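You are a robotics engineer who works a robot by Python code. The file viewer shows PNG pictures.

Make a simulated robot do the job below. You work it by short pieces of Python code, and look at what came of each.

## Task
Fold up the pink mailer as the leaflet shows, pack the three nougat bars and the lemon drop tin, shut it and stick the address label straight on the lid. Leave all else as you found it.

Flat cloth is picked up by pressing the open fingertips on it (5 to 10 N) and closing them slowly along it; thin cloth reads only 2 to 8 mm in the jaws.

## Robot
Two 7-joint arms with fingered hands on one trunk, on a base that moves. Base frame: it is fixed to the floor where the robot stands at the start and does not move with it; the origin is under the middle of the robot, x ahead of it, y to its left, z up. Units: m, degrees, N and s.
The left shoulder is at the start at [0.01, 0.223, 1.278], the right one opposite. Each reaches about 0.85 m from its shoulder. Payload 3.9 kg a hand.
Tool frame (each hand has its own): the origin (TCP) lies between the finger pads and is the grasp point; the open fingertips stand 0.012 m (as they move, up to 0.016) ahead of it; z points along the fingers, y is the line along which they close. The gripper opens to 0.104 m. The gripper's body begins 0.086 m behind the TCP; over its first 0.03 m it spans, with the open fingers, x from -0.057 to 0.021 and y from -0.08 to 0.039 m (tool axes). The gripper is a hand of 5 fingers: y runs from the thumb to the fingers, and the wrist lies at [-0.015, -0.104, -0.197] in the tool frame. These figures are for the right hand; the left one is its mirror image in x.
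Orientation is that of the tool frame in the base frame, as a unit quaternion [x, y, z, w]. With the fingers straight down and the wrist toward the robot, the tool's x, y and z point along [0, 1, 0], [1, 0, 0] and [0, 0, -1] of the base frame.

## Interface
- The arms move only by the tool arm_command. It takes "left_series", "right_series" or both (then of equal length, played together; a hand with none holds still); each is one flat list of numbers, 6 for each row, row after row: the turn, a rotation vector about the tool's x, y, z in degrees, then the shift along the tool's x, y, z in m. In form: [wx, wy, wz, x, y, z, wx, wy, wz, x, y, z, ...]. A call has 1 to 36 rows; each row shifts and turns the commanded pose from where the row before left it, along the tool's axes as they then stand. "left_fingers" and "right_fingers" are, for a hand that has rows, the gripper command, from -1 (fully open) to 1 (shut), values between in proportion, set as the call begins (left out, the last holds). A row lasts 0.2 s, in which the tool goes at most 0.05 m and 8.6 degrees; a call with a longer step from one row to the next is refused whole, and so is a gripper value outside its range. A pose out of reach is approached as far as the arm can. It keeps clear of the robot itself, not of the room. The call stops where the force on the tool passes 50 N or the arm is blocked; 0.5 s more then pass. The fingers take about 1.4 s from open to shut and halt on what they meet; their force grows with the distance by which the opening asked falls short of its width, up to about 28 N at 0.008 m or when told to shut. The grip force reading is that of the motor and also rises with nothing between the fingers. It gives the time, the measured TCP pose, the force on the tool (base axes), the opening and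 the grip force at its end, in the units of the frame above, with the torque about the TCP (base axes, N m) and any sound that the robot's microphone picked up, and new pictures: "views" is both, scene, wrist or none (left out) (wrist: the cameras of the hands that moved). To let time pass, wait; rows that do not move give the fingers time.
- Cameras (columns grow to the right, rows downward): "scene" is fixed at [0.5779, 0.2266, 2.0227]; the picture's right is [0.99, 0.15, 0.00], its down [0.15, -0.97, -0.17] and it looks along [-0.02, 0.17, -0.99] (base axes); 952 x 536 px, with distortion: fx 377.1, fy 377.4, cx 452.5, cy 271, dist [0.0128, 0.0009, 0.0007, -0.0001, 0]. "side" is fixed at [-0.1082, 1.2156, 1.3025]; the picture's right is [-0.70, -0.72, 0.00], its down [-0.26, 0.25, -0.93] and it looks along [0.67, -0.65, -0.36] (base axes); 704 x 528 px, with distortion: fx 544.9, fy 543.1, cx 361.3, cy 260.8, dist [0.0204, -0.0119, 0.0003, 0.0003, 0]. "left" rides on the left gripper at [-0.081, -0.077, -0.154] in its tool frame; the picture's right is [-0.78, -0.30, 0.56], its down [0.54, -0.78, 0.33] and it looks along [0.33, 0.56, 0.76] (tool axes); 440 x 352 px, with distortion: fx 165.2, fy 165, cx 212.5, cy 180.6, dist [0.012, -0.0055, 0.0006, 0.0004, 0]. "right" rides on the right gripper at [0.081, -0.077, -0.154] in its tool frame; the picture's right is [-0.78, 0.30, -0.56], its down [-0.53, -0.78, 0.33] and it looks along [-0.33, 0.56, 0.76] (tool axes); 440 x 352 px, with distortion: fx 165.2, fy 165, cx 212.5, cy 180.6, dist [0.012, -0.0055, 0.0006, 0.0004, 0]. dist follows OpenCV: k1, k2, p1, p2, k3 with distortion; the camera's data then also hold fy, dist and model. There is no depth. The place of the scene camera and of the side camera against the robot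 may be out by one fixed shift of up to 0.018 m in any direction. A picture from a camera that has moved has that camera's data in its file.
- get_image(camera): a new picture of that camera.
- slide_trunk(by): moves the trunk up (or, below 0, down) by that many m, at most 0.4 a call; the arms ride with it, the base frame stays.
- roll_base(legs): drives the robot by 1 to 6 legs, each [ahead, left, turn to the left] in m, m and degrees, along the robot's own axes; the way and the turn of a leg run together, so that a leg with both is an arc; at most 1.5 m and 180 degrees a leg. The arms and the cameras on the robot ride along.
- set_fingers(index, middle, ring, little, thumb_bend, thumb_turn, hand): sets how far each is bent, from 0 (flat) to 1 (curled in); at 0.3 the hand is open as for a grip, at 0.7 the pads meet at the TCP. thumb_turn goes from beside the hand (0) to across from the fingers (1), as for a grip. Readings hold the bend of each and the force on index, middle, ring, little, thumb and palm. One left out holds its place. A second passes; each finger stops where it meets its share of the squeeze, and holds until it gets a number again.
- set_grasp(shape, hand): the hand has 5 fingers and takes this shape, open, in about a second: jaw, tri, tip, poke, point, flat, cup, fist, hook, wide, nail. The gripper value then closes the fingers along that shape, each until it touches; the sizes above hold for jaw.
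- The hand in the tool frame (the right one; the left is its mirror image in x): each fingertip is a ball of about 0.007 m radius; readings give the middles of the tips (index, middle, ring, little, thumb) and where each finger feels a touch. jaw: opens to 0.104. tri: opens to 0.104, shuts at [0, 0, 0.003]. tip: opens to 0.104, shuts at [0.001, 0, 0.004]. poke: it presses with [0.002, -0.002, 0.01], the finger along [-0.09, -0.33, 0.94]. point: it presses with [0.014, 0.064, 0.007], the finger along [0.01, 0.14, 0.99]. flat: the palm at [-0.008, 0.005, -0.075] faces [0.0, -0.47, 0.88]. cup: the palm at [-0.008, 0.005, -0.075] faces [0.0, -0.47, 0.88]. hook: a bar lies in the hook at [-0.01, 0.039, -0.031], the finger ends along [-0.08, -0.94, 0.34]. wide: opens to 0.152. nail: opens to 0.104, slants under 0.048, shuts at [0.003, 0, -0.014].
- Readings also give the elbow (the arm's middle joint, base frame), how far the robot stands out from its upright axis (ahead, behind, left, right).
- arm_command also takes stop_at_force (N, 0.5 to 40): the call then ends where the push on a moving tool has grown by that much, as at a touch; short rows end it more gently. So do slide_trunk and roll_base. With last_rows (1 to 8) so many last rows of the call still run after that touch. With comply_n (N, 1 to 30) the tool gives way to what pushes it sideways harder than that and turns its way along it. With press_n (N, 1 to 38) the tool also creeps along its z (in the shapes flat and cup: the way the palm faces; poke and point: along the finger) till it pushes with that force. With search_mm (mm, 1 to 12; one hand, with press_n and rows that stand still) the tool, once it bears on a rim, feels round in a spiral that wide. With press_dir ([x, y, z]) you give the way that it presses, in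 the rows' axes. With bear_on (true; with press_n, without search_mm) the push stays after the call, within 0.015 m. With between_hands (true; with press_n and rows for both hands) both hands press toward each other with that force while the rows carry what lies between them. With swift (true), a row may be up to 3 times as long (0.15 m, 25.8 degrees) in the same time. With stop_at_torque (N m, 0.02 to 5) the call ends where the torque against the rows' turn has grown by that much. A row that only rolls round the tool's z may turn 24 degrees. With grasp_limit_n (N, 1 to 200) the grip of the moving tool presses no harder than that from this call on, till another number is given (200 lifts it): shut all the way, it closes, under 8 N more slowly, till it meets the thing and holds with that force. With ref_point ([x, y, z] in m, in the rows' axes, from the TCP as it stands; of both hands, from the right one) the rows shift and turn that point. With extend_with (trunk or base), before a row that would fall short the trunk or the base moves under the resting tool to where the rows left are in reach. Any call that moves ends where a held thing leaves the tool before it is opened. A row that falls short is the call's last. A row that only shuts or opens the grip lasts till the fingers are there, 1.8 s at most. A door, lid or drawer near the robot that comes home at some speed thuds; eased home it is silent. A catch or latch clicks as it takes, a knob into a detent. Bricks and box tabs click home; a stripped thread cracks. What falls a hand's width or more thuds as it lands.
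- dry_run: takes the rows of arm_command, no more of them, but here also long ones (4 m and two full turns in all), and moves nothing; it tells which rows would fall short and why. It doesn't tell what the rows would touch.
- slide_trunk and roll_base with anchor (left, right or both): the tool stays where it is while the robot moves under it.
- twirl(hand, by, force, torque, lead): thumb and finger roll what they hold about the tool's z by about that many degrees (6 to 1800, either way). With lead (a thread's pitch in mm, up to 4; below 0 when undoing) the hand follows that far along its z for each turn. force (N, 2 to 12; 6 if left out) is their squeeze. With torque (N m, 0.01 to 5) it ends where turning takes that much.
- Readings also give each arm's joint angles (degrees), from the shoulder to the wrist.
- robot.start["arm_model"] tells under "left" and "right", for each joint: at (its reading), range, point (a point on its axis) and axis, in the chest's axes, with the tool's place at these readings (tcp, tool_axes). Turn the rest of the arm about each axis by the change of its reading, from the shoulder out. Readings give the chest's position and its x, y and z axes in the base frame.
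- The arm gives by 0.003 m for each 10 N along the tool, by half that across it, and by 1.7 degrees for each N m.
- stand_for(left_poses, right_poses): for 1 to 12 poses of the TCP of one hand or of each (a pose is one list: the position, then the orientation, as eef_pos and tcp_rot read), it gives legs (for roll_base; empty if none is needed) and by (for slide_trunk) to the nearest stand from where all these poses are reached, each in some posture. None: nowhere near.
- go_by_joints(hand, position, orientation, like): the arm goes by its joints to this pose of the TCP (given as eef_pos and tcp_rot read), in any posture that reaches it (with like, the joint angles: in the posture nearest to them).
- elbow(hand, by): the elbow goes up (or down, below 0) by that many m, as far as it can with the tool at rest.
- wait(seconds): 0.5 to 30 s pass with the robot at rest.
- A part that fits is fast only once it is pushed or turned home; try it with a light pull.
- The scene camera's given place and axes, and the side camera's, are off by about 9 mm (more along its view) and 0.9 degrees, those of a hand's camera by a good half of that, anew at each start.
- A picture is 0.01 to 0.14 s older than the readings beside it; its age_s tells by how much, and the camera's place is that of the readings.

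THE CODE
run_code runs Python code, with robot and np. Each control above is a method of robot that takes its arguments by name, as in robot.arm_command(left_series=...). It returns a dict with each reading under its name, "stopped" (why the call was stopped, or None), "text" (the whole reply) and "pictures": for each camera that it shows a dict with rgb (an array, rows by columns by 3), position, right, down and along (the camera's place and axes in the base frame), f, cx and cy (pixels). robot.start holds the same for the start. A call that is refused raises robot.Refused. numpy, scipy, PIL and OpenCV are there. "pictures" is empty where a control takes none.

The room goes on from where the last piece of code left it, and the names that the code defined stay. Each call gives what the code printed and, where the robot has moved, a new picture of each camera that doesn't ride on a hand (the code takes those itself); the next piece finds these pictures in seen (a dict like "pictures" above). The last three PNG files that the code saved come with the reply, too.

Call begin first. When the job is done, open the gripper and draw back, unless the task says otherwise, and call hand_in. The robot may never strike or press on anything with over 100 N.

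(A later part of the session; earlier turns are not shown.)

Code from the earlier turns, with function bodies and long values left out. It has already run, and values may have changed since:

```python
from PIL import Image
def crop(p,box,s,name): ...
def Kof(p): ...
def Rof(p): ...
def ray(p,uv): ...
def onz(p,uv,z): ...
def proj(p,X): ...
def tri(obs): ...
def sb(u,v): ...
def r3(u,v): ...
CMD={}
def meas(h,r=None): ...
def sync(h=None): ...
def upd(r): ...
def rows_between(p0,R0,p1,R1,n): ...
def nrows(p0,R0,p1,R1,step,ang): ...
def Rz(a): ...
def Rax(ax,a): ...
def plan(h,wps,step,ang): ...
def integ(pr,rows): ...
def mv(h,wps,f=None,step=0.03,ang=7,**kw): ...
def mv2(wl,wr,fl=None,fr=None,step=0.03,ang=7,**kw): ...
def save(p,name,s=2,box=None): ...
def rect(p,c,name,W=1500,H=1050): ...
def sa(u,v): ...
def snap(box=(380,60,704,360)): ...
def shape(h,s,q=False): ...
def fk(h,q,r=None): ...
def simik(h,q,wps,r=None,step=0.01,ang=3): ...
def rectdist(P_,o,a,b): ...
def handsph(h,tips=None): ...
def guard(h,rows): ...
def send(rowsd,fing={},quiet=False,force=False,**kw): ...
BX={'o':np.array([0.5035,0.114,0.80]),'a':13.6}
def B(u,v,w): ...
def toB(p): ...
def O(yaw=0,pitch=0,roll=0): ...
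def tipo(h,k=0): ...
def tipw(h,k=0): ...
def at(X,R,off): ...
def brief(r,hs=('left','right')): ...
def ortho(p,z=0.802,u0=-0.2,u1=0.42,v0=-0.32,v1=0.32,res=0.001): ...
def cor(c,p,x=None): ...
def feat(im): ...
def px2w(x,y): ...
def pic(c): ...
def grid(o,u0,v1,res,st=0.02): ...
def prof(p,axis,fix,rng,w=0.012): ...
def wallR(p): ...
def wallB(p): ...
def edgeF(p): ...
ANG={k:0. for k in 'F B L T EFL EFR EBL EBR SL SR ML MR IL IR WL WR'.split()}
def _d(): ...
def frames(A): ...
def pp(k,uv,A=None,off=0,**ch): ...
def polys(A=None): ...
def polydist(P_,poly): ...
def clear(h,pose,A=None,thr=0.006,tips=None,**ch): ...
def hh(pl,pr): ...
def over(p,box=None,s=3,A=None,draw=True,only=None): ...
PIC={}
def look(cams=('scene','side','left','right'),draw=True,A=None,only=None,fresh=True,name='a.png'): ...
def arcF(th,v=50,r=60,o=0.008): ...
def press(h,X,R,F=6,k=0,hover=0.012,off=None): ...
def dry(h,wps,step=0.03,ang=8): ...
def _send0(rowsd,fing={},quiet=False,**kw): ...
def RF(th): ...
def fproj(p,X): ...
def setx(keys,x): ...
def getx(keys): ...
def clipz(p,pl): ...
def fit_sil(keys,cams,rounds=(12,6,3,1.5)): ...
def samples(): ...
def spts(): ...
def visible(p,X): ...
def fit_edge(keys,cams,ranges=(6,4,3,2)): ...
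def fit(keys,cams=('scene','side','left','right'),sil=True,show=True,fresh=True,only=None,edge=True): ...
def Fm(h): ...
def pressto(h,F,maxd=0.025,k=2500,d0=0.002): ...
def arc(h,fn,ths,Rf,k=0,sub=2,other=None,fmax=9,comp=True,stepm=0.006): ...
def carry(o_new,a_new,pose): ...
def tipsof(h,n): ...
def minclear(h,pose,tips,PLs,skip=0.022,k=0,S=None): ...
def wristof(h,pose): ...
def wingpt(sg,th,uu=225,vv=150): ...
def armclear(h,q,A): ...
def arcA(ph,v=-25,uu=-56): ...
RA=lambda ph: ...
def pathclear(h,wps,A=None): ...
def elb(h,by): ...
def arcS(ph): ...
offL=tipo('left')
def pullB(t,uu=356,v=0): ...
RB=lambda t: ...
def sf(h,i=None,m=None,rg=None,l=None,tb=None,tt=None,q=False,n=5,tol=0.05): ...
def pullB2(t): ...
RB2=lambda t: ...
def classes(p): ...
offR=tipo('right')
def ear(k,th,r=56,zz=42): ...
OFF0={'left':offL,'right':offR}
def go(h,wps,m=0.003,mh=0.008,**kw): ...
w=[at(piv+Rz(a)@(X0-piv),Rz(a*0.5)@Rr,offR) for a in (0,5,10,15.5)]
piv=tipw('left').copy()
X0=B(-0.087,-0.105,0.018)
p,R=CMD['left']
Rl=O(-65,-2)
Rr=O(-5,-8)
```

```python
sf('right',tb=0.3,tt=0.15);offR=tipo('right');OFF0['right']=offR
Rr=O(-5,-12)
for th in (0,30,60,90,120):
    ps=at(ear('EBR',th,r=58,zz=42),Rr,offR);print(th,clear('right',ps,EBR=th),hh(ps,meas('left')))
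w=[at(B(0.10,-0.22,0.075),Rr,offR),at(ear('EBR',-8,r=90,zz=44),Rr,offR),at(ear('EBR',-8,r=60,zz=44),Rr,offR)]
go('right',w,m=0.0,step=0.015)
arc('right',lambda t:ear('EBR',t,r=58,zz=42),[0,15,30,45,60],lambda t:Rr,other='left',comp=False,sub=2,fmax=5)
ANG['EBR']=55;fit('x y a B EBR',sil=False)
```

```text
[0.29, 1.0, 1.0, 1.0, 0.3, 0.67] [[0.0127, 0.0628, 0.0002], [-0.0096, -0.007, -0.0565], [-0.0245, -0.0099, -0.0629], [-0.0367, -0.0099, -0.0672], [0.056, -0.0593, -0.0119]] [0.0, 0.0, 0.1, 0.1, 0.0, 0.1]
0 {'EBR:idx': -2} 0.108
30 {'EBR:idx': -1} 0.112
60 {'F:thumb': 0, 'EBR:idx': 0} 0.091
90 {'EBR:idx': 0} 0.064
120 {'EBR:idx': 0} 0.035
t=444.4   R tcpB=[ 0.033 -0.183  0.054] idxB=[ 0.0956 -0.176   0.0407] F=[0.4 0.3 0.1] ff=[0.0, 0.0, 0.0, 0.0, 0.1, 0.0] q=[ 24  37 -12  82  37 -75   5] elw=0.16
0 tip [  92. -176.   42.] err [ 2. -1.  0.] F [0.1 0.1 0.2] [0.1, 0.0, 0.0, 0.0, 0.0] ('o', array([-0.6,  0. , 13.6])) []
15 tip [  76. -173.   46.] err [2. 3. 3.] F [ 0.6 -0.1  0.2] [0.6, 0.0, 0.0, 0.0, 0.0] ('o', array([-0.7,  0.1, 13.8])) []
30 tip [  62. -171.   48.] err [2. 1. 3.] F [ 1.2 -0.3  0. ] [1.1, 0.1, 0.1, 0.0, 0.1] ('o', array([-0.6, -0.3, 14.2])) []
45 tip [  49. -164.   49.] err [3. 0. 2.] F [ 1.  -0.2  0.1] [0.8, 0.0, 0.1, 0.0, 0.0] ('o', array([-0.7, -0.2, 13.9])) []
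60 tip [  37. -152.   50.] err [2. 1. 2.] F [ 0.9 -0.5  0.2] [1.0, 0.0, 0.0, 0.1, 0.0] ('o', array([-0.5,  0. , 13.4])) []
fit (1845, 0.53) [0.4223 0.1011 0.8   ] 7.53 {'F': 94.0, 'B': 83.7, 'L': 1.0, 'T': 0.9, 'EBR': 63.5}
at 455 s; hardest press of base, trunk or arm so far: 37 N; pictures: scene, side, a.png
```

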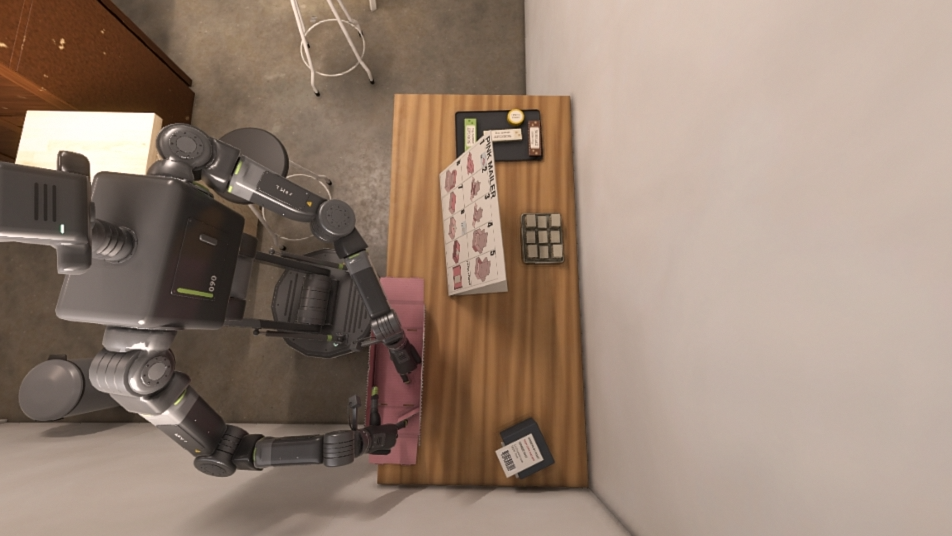

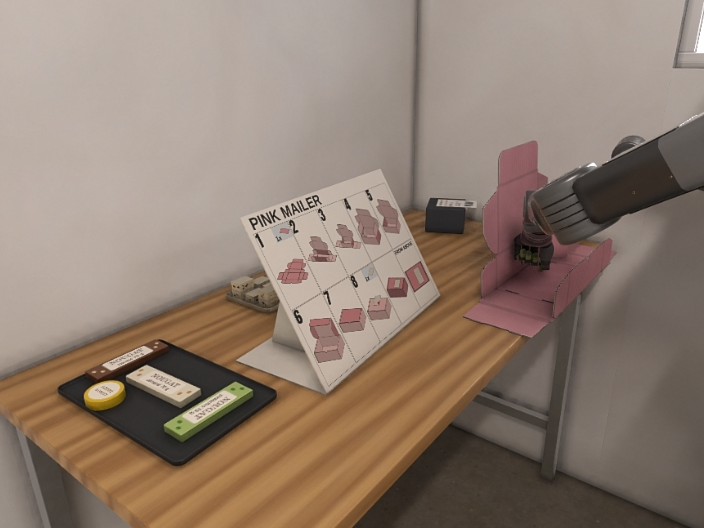

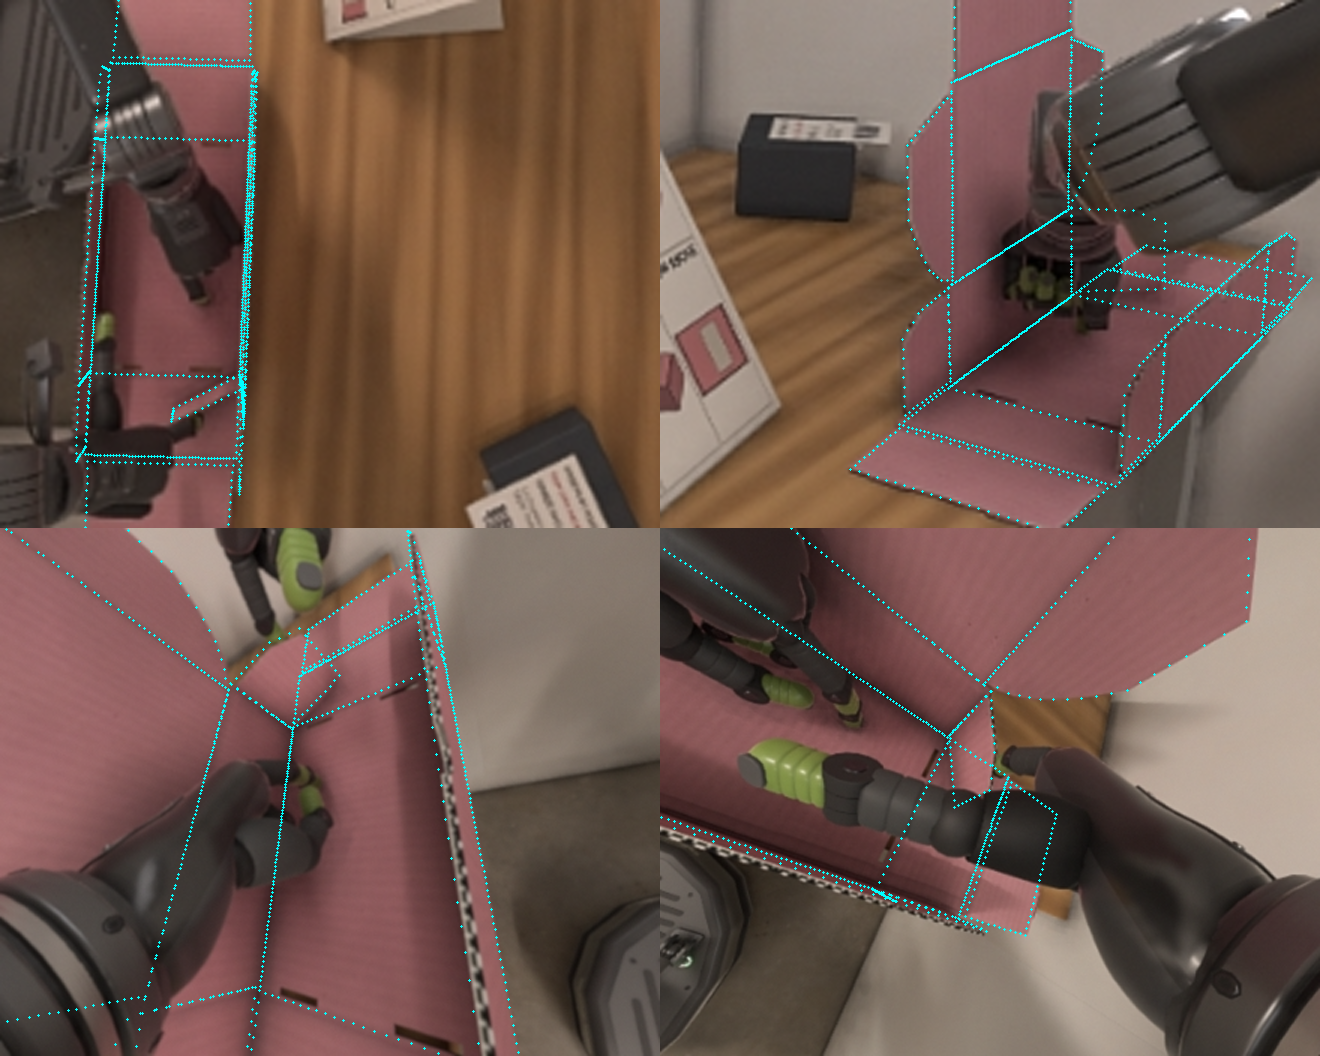

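```python
arc('right',lambda t:ear('EBR',t,r=58,zz=42),[60,80,100,118],lambda t:Rr,other='left',comp=False,sub=3,fmax=5)
ANG['EBR']=118;fit('EBR',sil=False,show=False)
mv('right',[at(ear('EBR',t,r=58,zz=42),Rr,offR) for t in (100,80,60)]+[at(B(0.03,-0.19,0.11),Rr,offR)],step=0.01,quiet=True)
ANG['EBR']=90;fit('x y a B EBR',sil=False,cams=('left','right'))
```

```text
60 tip [  38. -153.   49.] err [3. 0. 1.] F [ 1.  -0.2 -0.2] [0.8, 0.0, 0.0, 0.0, 0.0] ('o', array([-0.5,  0.5, 13.6])) []
80 tip [  28. -135.   51.] err [2. 0. 2.] F [ 0.9 -1.  -0.2] [0.9, 0.1, 0.1, 0.0, 0.0] ('o', array([-0.6, -0.2, 13.3])) []
100 tip [  23. -114.   50.] err [-0.  2.  1.] F [ 0.5 -1.1  0.2] [0.8, 0.0, 0.0, 0.0, 0.0] ('o', array([ 0.1, -1.2, 13. ])) []
118 tip [ 27. -97.  50.] err [-0. -0.  1.] F [ 0.3 -1.  -0.1] [0.7, 0.0, 0.0, 0.0, 0.0] ('o', array([-0. , -0.4, 13.5])) []
fit (1743, 0.7) [0.4223 0.1011 0.8   ] 7.53 {'F': 94.0, 'B': 83.7, 'L': 1.0, 'T': 0.9, 'EBR': 119.9}
fit (623, 0.72) [0.4218 0.0989 0.8   ] 7.78 {'F': 94.0, 'B': 82.9, 'L': 1.0, 'T': 0.9, 'EBR': 93.5}
at 466 s; hardest press of base, trunk or arm so far: 37 N; pictures: scene, side, a.png
```

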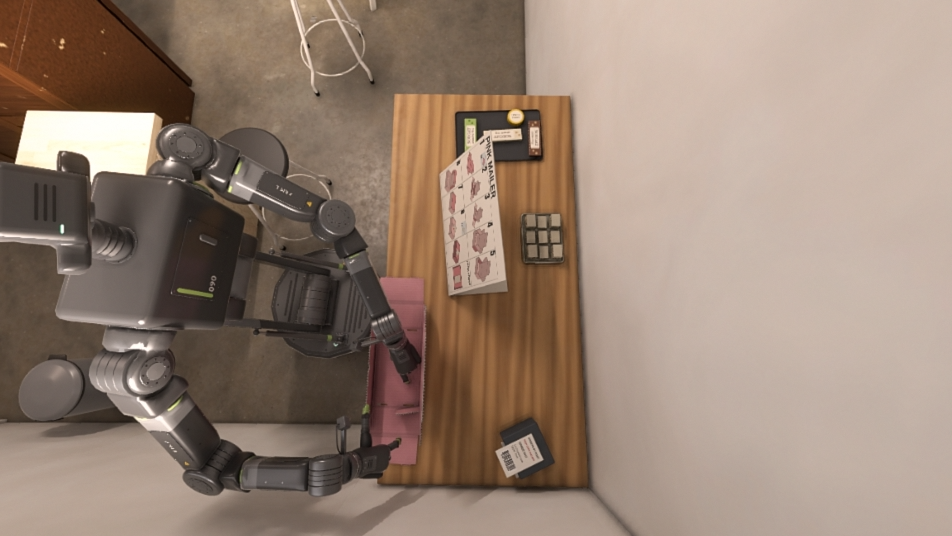

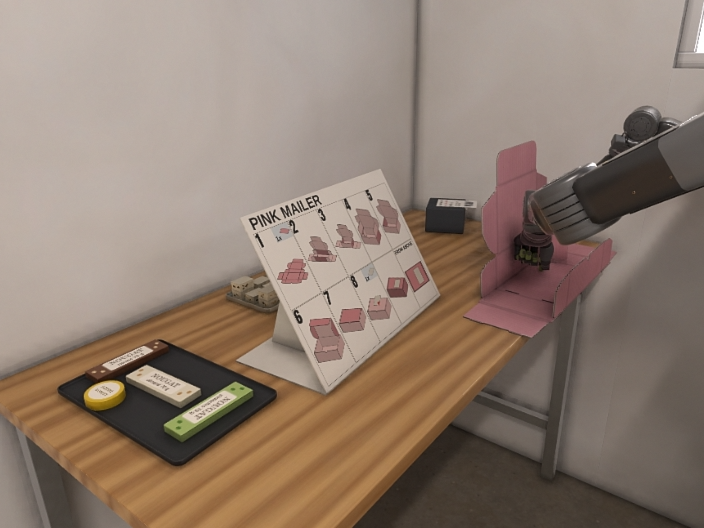

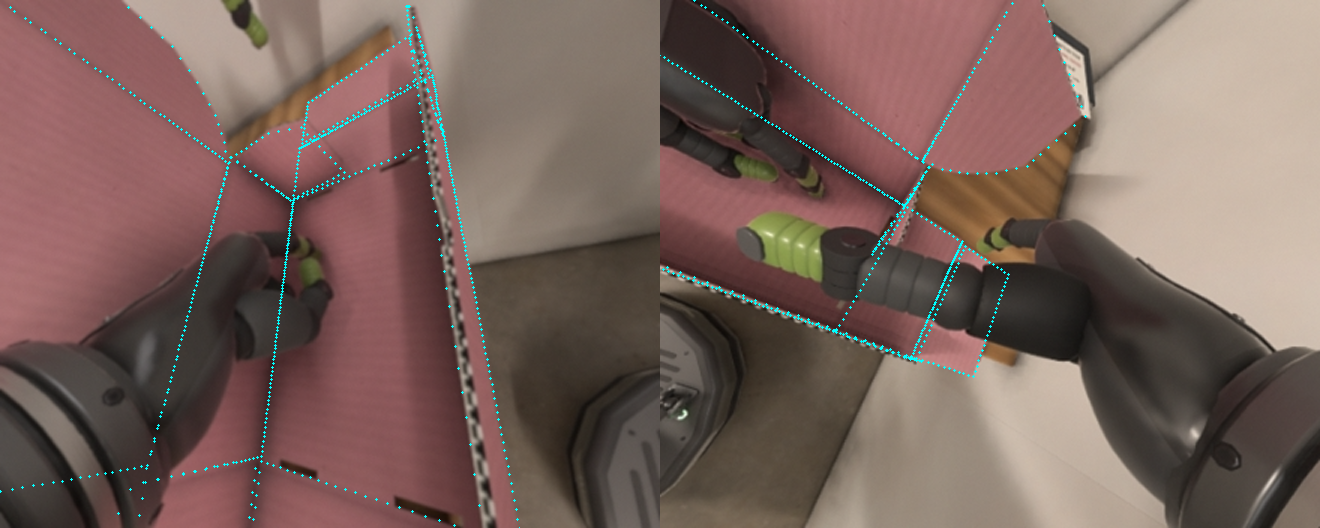

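```python
ANG['EBR']=87;fit('x y a',sil=False,show=False)
go('right',[at(B(-0.03,-0.21,0.125),O(0,0),offR),at(B(-0.09,-0.20,0.11),O(10,5),offR)],quiet=True)
sf('left',tb=0.33,tt=0.33,n=3)
for i in range(3):
    r=upd(robot.wait(seconds=1));print(r['left_bend'],toB(tipw('left',4)),r['left_finger forces'])
fit('x y a F',sil=False,show=False)
```

```text
fit (1888, 0.56) [0.4219 0.0997 0.8   ] 7.66 {'F': 94.0, 'B': 82.9, 'L': 1.0, 'T': 0.9, 'EBR': 87.0}
Traceback (most recent call last):
  File "code60", line 3, in <module>
    go('right',[at(B(-0.03,-0.21,0.125),O(0,0),offR),at(B(-0.09,-0.20,0.11),O(10,5),offR)],quiet=True)
    ~~^^^^^^^^^^^^^^^^^^^^^^^^^^^^^^^^^^^^^^^^^^^^^^^^^^^^^^^^^^^^^^^^^^^^^^^^^^^^^^^^^^^^^^^^^^^^^^^^
  File "code52", line 7, in go
    return mv(h,wps,**kw)
  File "code5", line 36, in mv
    rows,_=plan(h,wps,step,ang); return send({h:rows},{h:f},**kw)
                                        ~~~~^^^^^^^^^^^^^^^^^^^^^
  File "code11", line 51, in send
    if bad and not force: raise RuntimeError(f'guard {h} {bad} q={q}')
                          ^^^^^^^^^^^^^^^^^^^^^^^^^^^^^^^^^^^^^^^^^^^^
RuntimeError: guard right {'armwall': 0.034} q=[-32.1788  43.7812  32.2883 114.9688  65.6709 -57.7579 -20.9843]
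at 466 s; hardest press of base, trunk or arm so far: 37 N; pictures: scene, side
```

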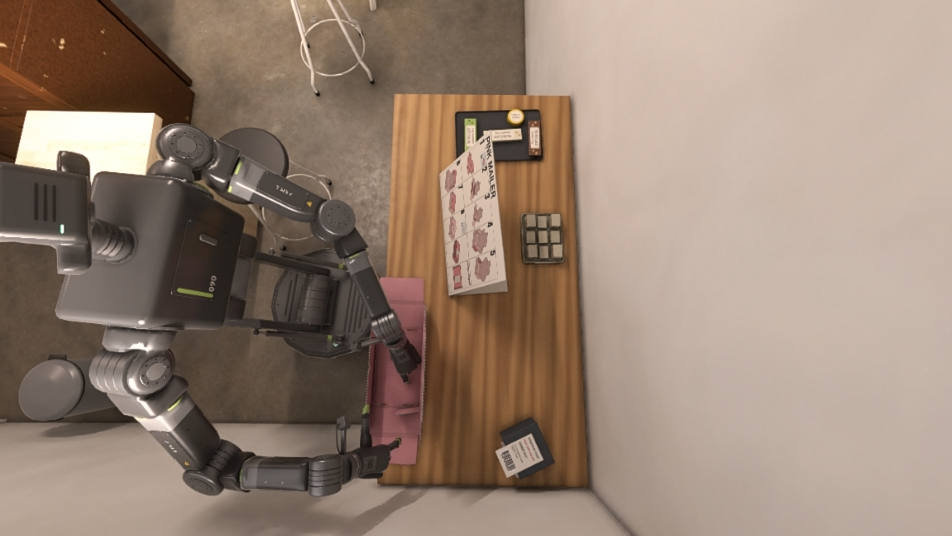

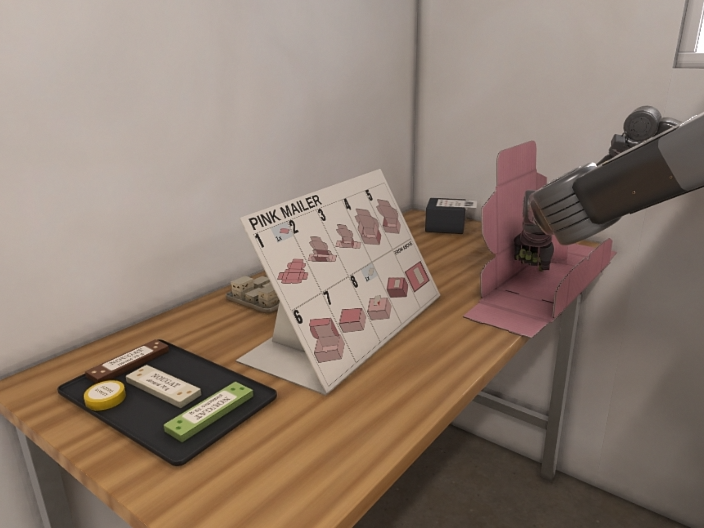

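```python
elb('right',-0.05)
go('right',[at(B(-0.03,-0.19,0.125),O(-5,0),offR),at(B(-0.09,-0.18,0.11),O(0,5),offR)],quiet=True)
sf('left',tb=0.33,tt=0.33,n=3)
for i in range(3):
    r=upd(robot.wait(seconds=1));print(r['left_bend'],toB(tipw('left',4)),r['left_finger forces'])
fit('x y a F',sil=False,show=False)
```

```text
t=467.2   R tcpB=[-0.033 -0.194  0.124] idxB=[ 0.0301 -0.1865  0.1117] F=[ 0.9 -0.5 -0.4] ff=[0.0, 0.1, 0.0, 0.0, 0.0, 0.0] q=[ 15  30  11 101  31 -95  -4] elw=0.19
   elbow [0.0862, -0.0954, 1.0022]
[0.28, 1.0, 1.0, 1.0, 0.37, 0.22] [[-0.0149, 0.0634, -0.0007], [0.0093, -0.0076, -0.0582], [0.025, -0.009, -0.0638], [0.0371, -0.0105, -0.0666], [-0.0976, -0.0358, -0.0507]] [12.7, 0.0, 0.1, 0.0, 1.2, 0.1]
[0.27, 1.0, 1.0, 1.0, 0.33, 0.21] [-0.0772  0.0098  0.0581] [12.9, 0.0, 0.0, 0.0, 0.3, 0.1]
[0.27, 1.0, 1.0, 1.0, 0.33, 0.21] [-0.0761  0.0101  0.0581] [12.8, 0.1, 0.0, 0.0, 1.1, 0.0]
[0.27, 1.0, 1.0, 1.0, 0.33, 0.18] [-0.0792  0.0083  0.062 ] [12.9, 0.0, 0.0, 0.1, 1.1, 0.0]
fit (1754, 0.53) [0.4229 0.1003 0.8   ] 7.56 {'F': 93.5, 'B': 82.9, 'L': 1.0, 'T': 0.9, 'EBR': 87.0}
at 477 s; hardest press of base, trunk or arm so far: 37 N; pictures: scene, side
```

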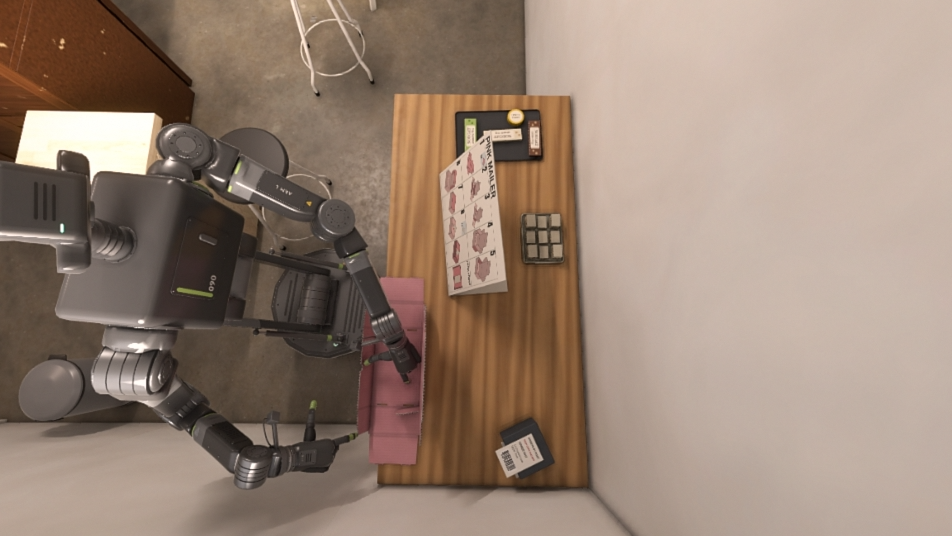

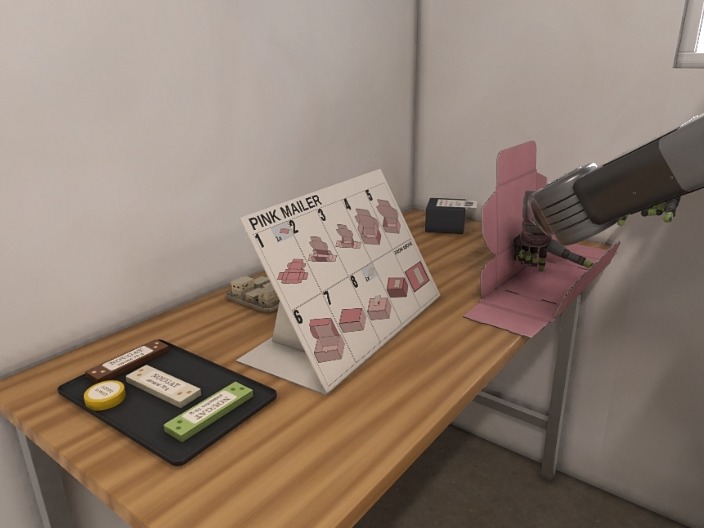

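```python
ANG['F']=78;fit('F',sil=False,show=False,fresh=False)
RE=lambda t:O(5+max(t,0)*0.3,0)
for th in (0,30,60,90,120):
    ps=at(ear('EFR',th,r=58,zz=36),RE(th),offR);print(th,clear('right',ps,EFR=th),hh(ps,meas('left')))
w=[at(B(-0.125,-0.175,0.09),RE(0),offR),at(ear('EFR',-15,r=58,zz=36),RE(0),offR)]
print(dry('right',w+[at(ear('EFR',t,r=58,zz=36),RE(t),offR) for t in (30,60,90,120)]),pathclear('right',w))
```

```text
fit (1918, 0.5) [0.4229 0.1003 0.8   ] 7.56 {'F': 75.4, 'B': 82.9, 'L': 1.0, 'T': 0.9, 'EBR': 87.0}
0 {'EFR:idx': -5} 0.169
30 {'EFR:idx': -4} 0.158
60 {'EFR:idx': -1} 0.14
90 {'EFR:idx': 0} 0.12
120 {'EFR:idx': 0} 0.088
every row is in reach {'armwall': 0.048, 'armleaf': 0.552, 'armtable': 0.221, 'handwall': 0.049, 'handleaf': 0.374} q=[ -0.  33.  12.  98.  62. -79. -51.] ((0.0091, 'EFR', 'idx', '12/13'), 0.157)
at 477 s; hardest press of base, trunk or arm so far: 37 N; pictures: scene, side
```

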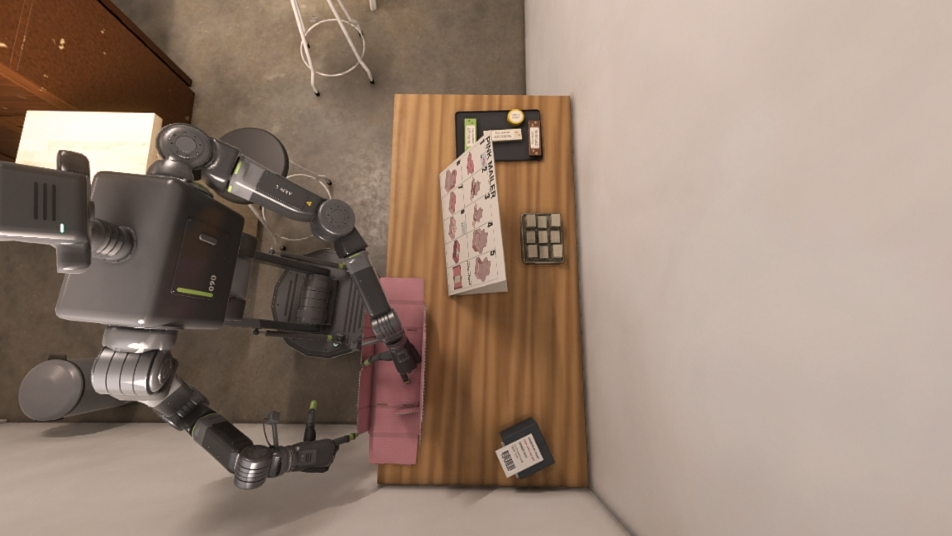

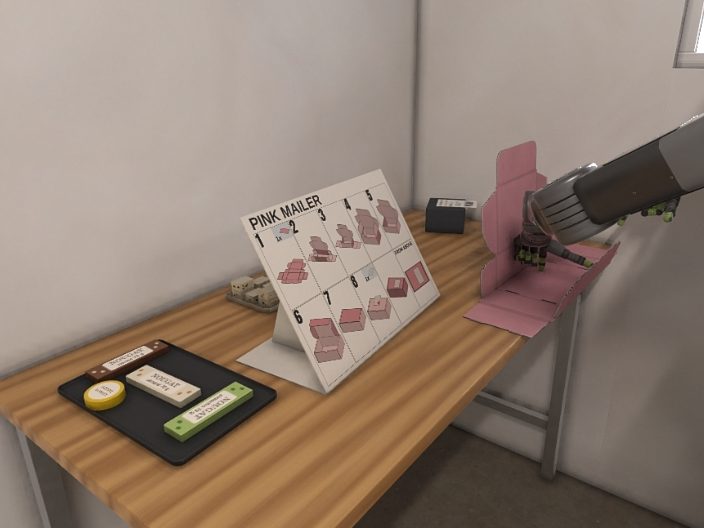

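```python
RE=lambda t:O(5+max(t,0)*0.27,10-max(t,0)*0.08)
w=[at(B(-0.125,-0.175,0.09),RE(0),offR),at(ear('EFR',-15,r=58,zz=38),RE(0),offR)]
go('right',w,quiet=True)
arc('right',lambda t:ear('EFR',t,r=58,zz=38),[-5,20,45,70,95,118],RE,other='left',comp=False,sub=3,fmax=5)
ANG['EFR']=118;fit('F EFR',sil=False,show=False)
mv('right',[at(ear('EFR',t,r=58,zz=38),RE(t),offR) for t in (100,80,60)]+[at(B(-0.06,-0.17,0.12),RE(40),offR)],step=0.01,quiet=True)
ANG['EFR']=88;fit('x y a F EFR EBR',sil=False)
```

```text
-5 tip [ -98. -173.   35.] err [1. 2. 1.] F [-0.1 -0.2  0.3] [0.1, 0.0, 0.0, 0.1, 0.0] ('o', array([-0.4,  3.8, 12.7])) []
20 tip [ -76. -172.   38.] err [-1.  3. -3.] F [-1.1 -0.3 -0.3] [0.8, 0.1, 0.1, 0.0, 0.0] ('o', array([-0.1,  4.1, 12.7])) []
45 tip [ -54. -162.   45.] err [-1.  2. -1.] F [-0.9 -0.6 -0.3] [0.9, 0.0, 0.0, 0.1, 0.0] ('o', array([-0.2,  3.2, 13.2])) []
70 tip [ -37. -144.   51.] err [-1.  1. -0.] F [-0.7 -0.8 -0.5] [0.8, 0.1, 0.0, 0.0, 0.0] ('o', array([-0.7,  2.4, 13.7])) []
95 tip [ -29. -119.   52.] err [ 1.  2. -0.] F [-0.3 -0.9 -0.2] [0.7, 0.0, 0.0, 0.0, 0.1] ('o', array([-0.9,  2.2, 13.9])) []
118 tip [-33. -98.  51.] err [ 1. -0. -0.] F [-0.3 -1.1  0. ] [0.8, 0.0, 0.0, 0.1, 0.0] ('o', array([-0.9,  2.2, 13.9])) []
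fit (1888, 0.5) [0.4229 0.1003 0.8   ] 7.56 {'F': 83.1, 'B': 82.9, 'L': 1.0, 'T': 0.9, 'EFR': 122.0, 'EBR': 87.0}
fit (1936, 0.53) [0.4222 0.1017 0.8   ] 7.54 {'F': 83.4, 'B': 82.9, 'L': 1.0, 'T': 0.9, 'EFR': 78.3, 'EBR': 81.6}
at 493 s; hardest press of base, trunk or arm so far: 37 N; pictures: scene, side, a.png
```

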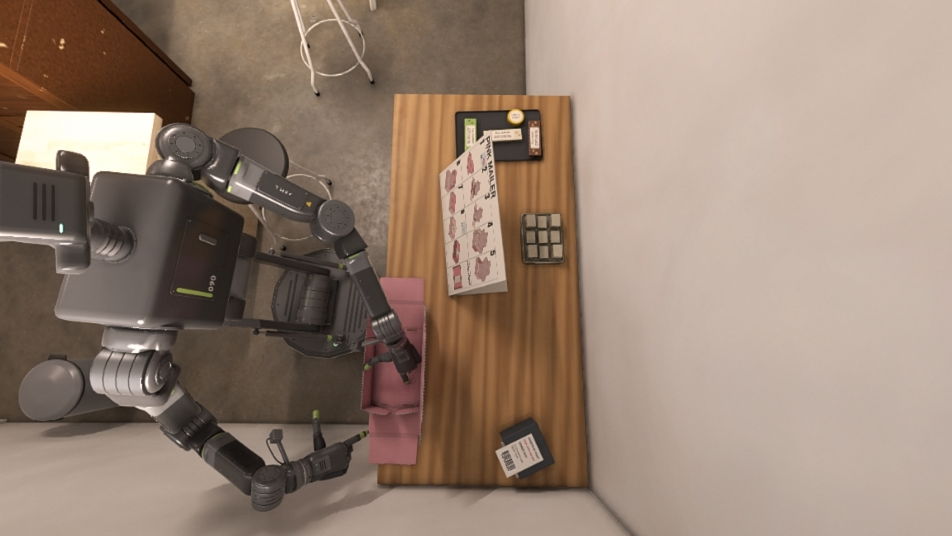

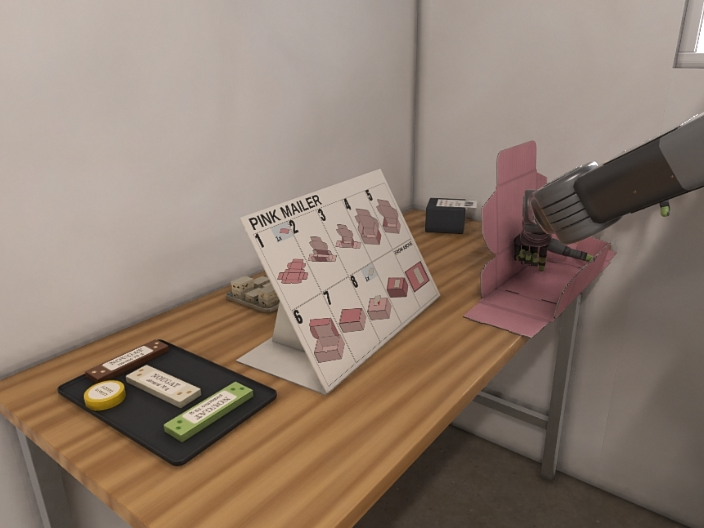

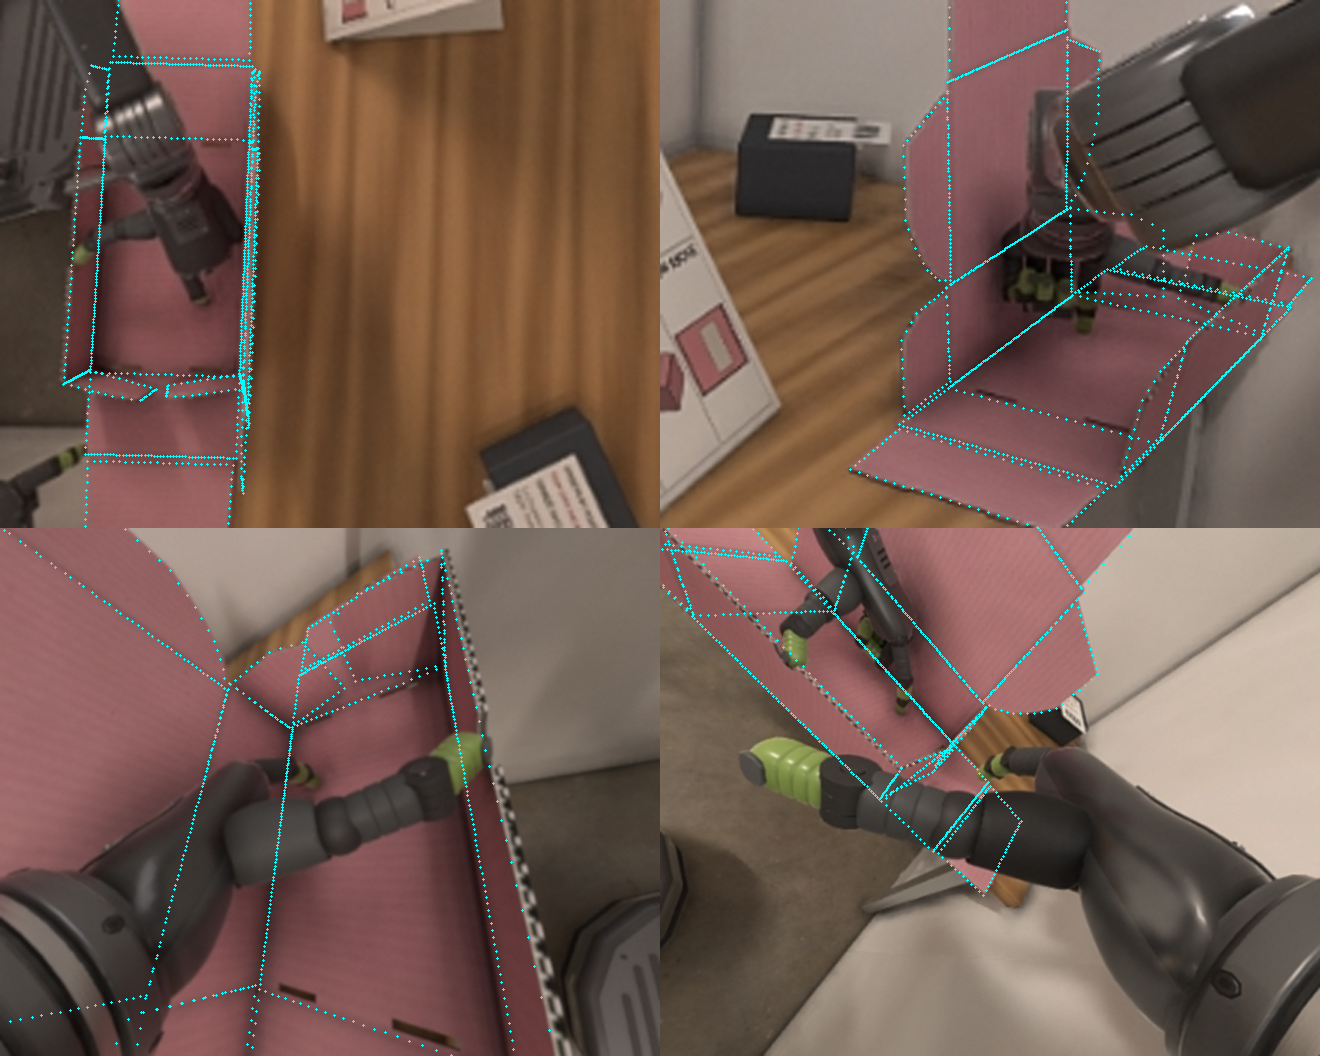

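```python
RE=lambda t:O(30,0)
mv('right',[at(ear('EFR',65,r=56,zz=40)+[0,0,0.03],RE(0),offR),at(ear('EFR',65,r=56,zz=40),RE(0),offR)],quiet=True)
arc('right',lambda t:ear('EFR',t,r=56,zz=40),[70,110,128],RE,other='left',comp=False,sub=4,fmax=5)
mv('right',[at(ear('EFR',t,r=56,zz=40),RE(t),offR) for t in (110,90,70)]+[at(B(0.0,-0.16,0.06),O(15,-10),offR)],step=0.012,quiet=True)
Rr=O(10,-14);ANG['EFR']=88
print(clear('right',at(ear('EBR',128,r=56,zz=44),Rr,offR),EBR=128),hh(at(ear('EBR',128,r=56,zz=44),Rr,offR),meas('left')))
```

```text
70 tip [ -32. -141.   46.] err [ 0.  3. -1.] F [-0.   0.1 -0.2] [0.0, 0.1, 0.0, 0.0, 0.1] ('o', array([-0.8,  1.9, 13.6])) []
110 tip [ -28. -104.   46.] err [-1.  2. -1.] F [ 0.1 -0.7  0.2] [0.6, 0.1, 0.0, 0.0, 0.1] ('o', array([-0.6,  1.9, 13.7])) []
128 tip [-31. -90.  46.] err [ 2. -0. -0.] F [-0.  -1.1 -0.2] [0.9, 0.1, 0.0, 0.1, 0.0] ('o', array([-0.2,  1.9, 13.7])) []
{'EFR:mid': 4, 'EBR:idx': -1} 0.044
at 503 s; hardest press of base, trunk or arm so far: 37 N; pictures: scene, side
```

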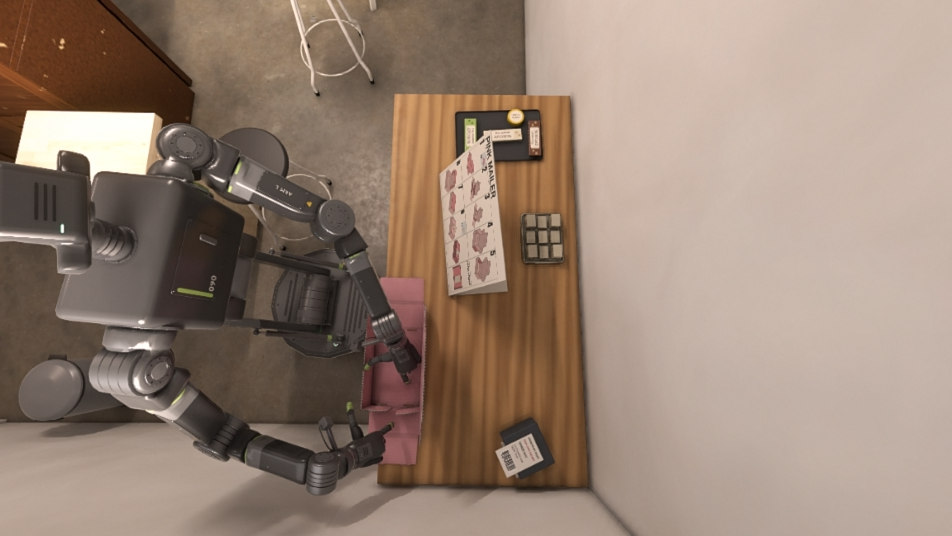

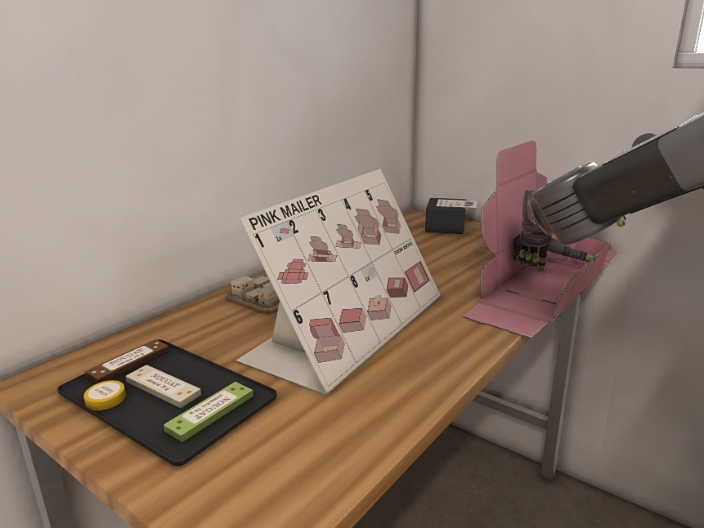

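```python
Rr=O(10,-14)
mv('right',[at(ear('EBR',68,r=56,zz=45),Rr,offR)],quiet=True,step=0.015)
arc('right',lambda t:ear('EBR',t,r=56,zz=45),[70,110,127],lambda t:Rr,other='left',comp=False,sub=4,fmax=5)
mv('right',[at(ear('EBR',t,r=56,zz=45),Rr,offR) for t in (110,90,70)]+[at(B(0.0,-0.16,0.12),O(0,-5),offR)],step=0.012,quiet=True)
ANG['EBR']=88;ANG['EFR']=87;fit('x y a F B EFR EBR',sil=False,cams=('scene','left','right'),show=False)
Image.fromarray(np.hstack([over(PIC['scene'],(350,380,440,440),7,draw=False),over(PIC['right'],(120,70,300,190),3.5,only=('EFR','EBR'))])).save('a.png')
```

```text
70 tip [  32. -142.   51.] err [-1.  2. -0.] F [-0.2 -0.  -0. ] [0.1, 0.0, 0.0, 0.0, 0.1] ('o', array([-0.8,  2. , 14.2])) []
110 tip [  26. -105.   52.] err [-2.  0. -0.] F [-0.2 -1.  -0.7] [0.6, 0.0, 0.0, 0.0, 0.1] ('o', array([-0.5,  1.9, 14. ])) []
127 tip [ 32. -90.  51.] err [-2.  0. -1.] F [-0.5 -1.   0.5] [1.0, 0.0, 0.0, 0.0, 0.0] ('o', array([-0.5,  2. , 13.6])) []
fit (1101, 0.66) [0.4242 0.102  0.8   ] 7.4 {'F': 82.0, 'B': 81.6, 'L': 1.0, 'T': 0.9, 'EFR': 88.0, 'EBR': 91.2}
at 512 s; hardest press of base, trunk or arm so far: 37 N; pictures: scene, side, a.png
```

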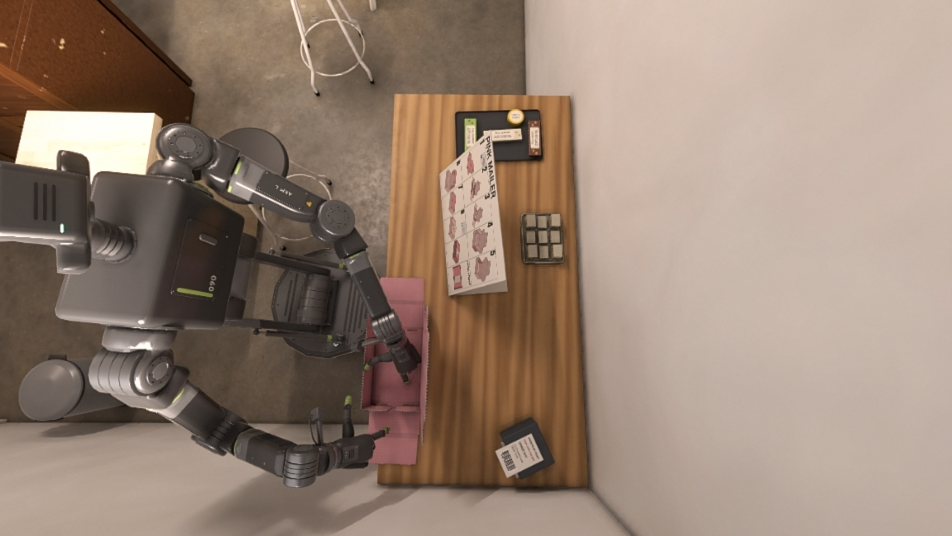

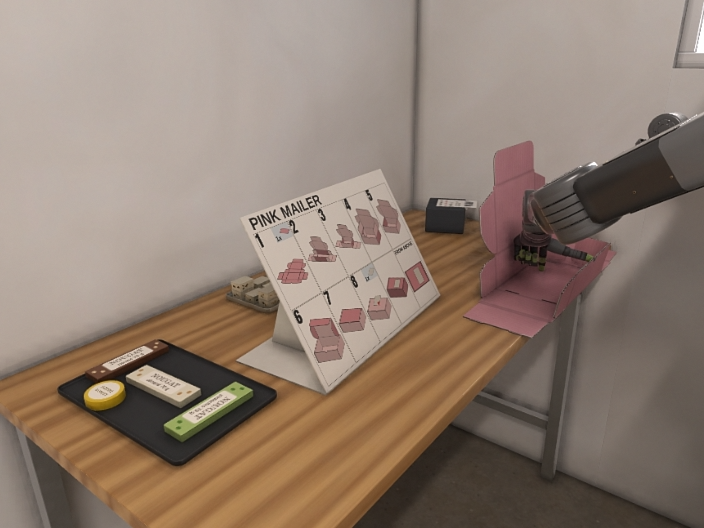

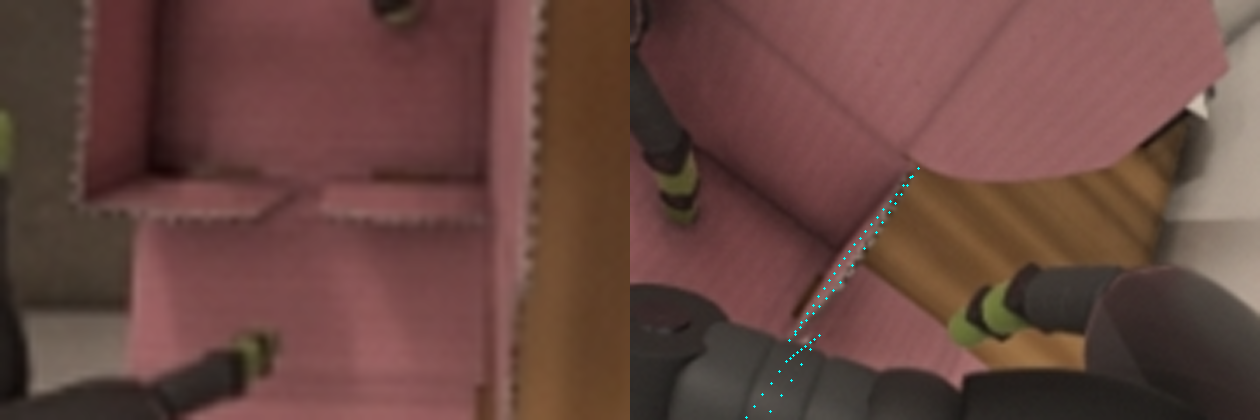

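```python
p,R=CMD['left'];mv('left',[(p+[0,0,0.012],R),(p+[-0.004,0,0.06],R),(p+[-0.015,0.02,0.11],R)],step=0.012,quiet=True)
ANG.update(F=92,B=90)
go('left',[at(B(-0.02,0.20,0.13),O(-15,-5),offL)],quiet=True)
fit('x y a F B EFR EBR',sil=False,show=False)
Rr=O(62,-2)
w=[at(B(0.02,-0.02,0.125),O(40,-2),offR),at(B(0.032,0.04,0.11),Rr,offR),at(B(0.036,0.04,0.014),Rr,offR)]
print(dry('right',w),pathclear('right',w),clear('right',w[-1]))
```

```text
t=513.2 STOP stopped in row 4 (left hand): the held thing left the tool; the commanded pose is now the measured one  L tcpB=[0.02  0.022 0.015] idxB=[ 0.033  -0.0396  0.0136] F=[-0.3  0.6 -0.4] ff=[0.0, 0.0, 0.1, 0.0, 0.0, 0.0] q=[ 57  -8 -85  52  57 -42   1]
Traceback (most recent call last):
  File "code66", line 4, in <module>
    go('left',[at(B(-0.02,0.20,0.13),O(-15,-5),offL)],quiet=True)
    ~~^^^^^^^^^^^^^^^^^^^^^^^^^^^^^^^^^^^^^^^^^^^^^^^^^^^^^^^^^^^
  File "code52", line 4, in go
    if b[0]<m or hm<mh: raise RuntimeError(f'path {h}: {b} hand-hand {hm}')
                        ^^^^^^^^^^^^^^^^^^^^^^^^^^^^^^^^^^^^^^^^^^^^^^^^^^^
RuntimeError: path left: (-0.0025, 'F', 'thumb', '0/33') hand-hand 0.101
at 513 s; hardest press of base, trunk or arm so far: 37 N; pictures: scene, side
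```

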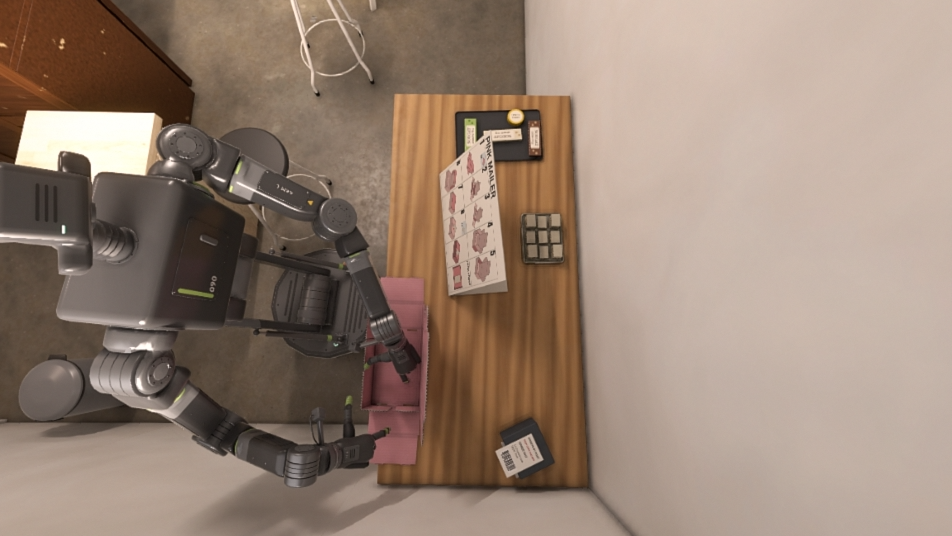

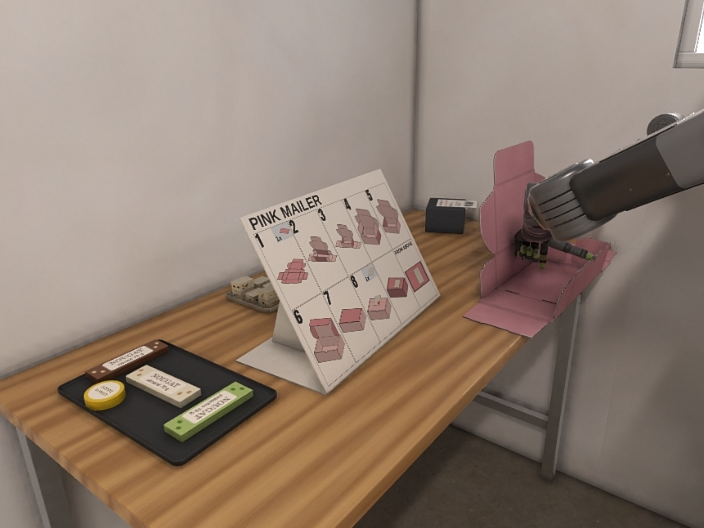

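```python
sf('left',tb=0.8,tt=0.4,n=2)
p,R=CMD['left'];mv('left',[(p+[-0.012,0,0.01],R),(p+[-0.02,0,0.06],R),(p+[-0.025,0.02,0.11],R)],step=0.012,quiet=True)
ANG.update(F=92,B=90)
go('left',[at(B(-0.02,0.20,0.13),O(-15,-5),offL)],quiet=True)
sf('left',tb=0.3,tt=0.2,n=3)
fit('x y a F B EFR EBR',sil=False,show=False)
Rr=O(62,-2)
w=[at(B(0.02,-0.02,0.125),O(40,-2),offR),at(B(0.032,0.04,0.11),Rr,offR),at(B(0.036,0.04,0.014),Rr,offR)]
print(dry('right',w),pathclear('right',w),clear('right',w[-1]))
```

```text
[0.29, 1.0, 1.0, 1.0, 0.87, 0.53] [[-0.0141, 0.0618, 0.0], [0.0093, -0.0076, -0.0582], [0.025, -0.009, -0.0638], [0.0371, -0.0105, -0.0666], [-0.0564, 0.0159, -0.0247]] [0.1, 0.0, 0.1, 0.0, 0.1, 0.0]
[0.29, 1.0, 1.0, 1.0, 0.28, 0.2] [[-0.0141, 0.0618, 0.0], [0.0093, -0.0076, -0.0582], [0.025, -0.009, -0.0638], [0.0371, -0.0105, -0.0666], [-0.1009, -0.042, -0.0542]] [0.0, 0.1, 0.1, 0.0, 0.0, 0.1]
fit (1900, 0.57) [0.4224 0.1026 0.8   ] 6.96 {'F': 92.8, 'B': 82.3, 'L': 1.0, 'T': 0.9, 'EFR': 89.0, 'EBR': 93.1}
every row is in reach {'armwall': 0.114, 'armleaf': 0.388, 'armtable': 0.172, 'handwall': 0.114, 'handleaf': 0.218} q=[ 22.  25. -13.  80.  57. -78. -59.] ((-0.0048, 'F', 'thumb', '35/36'), 0.134) {'base:idx': 5, 'F:thumb': -5}
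at 523 s; hardest press of base, trunk or arm so far: 37 N; pictures: scene, side
```

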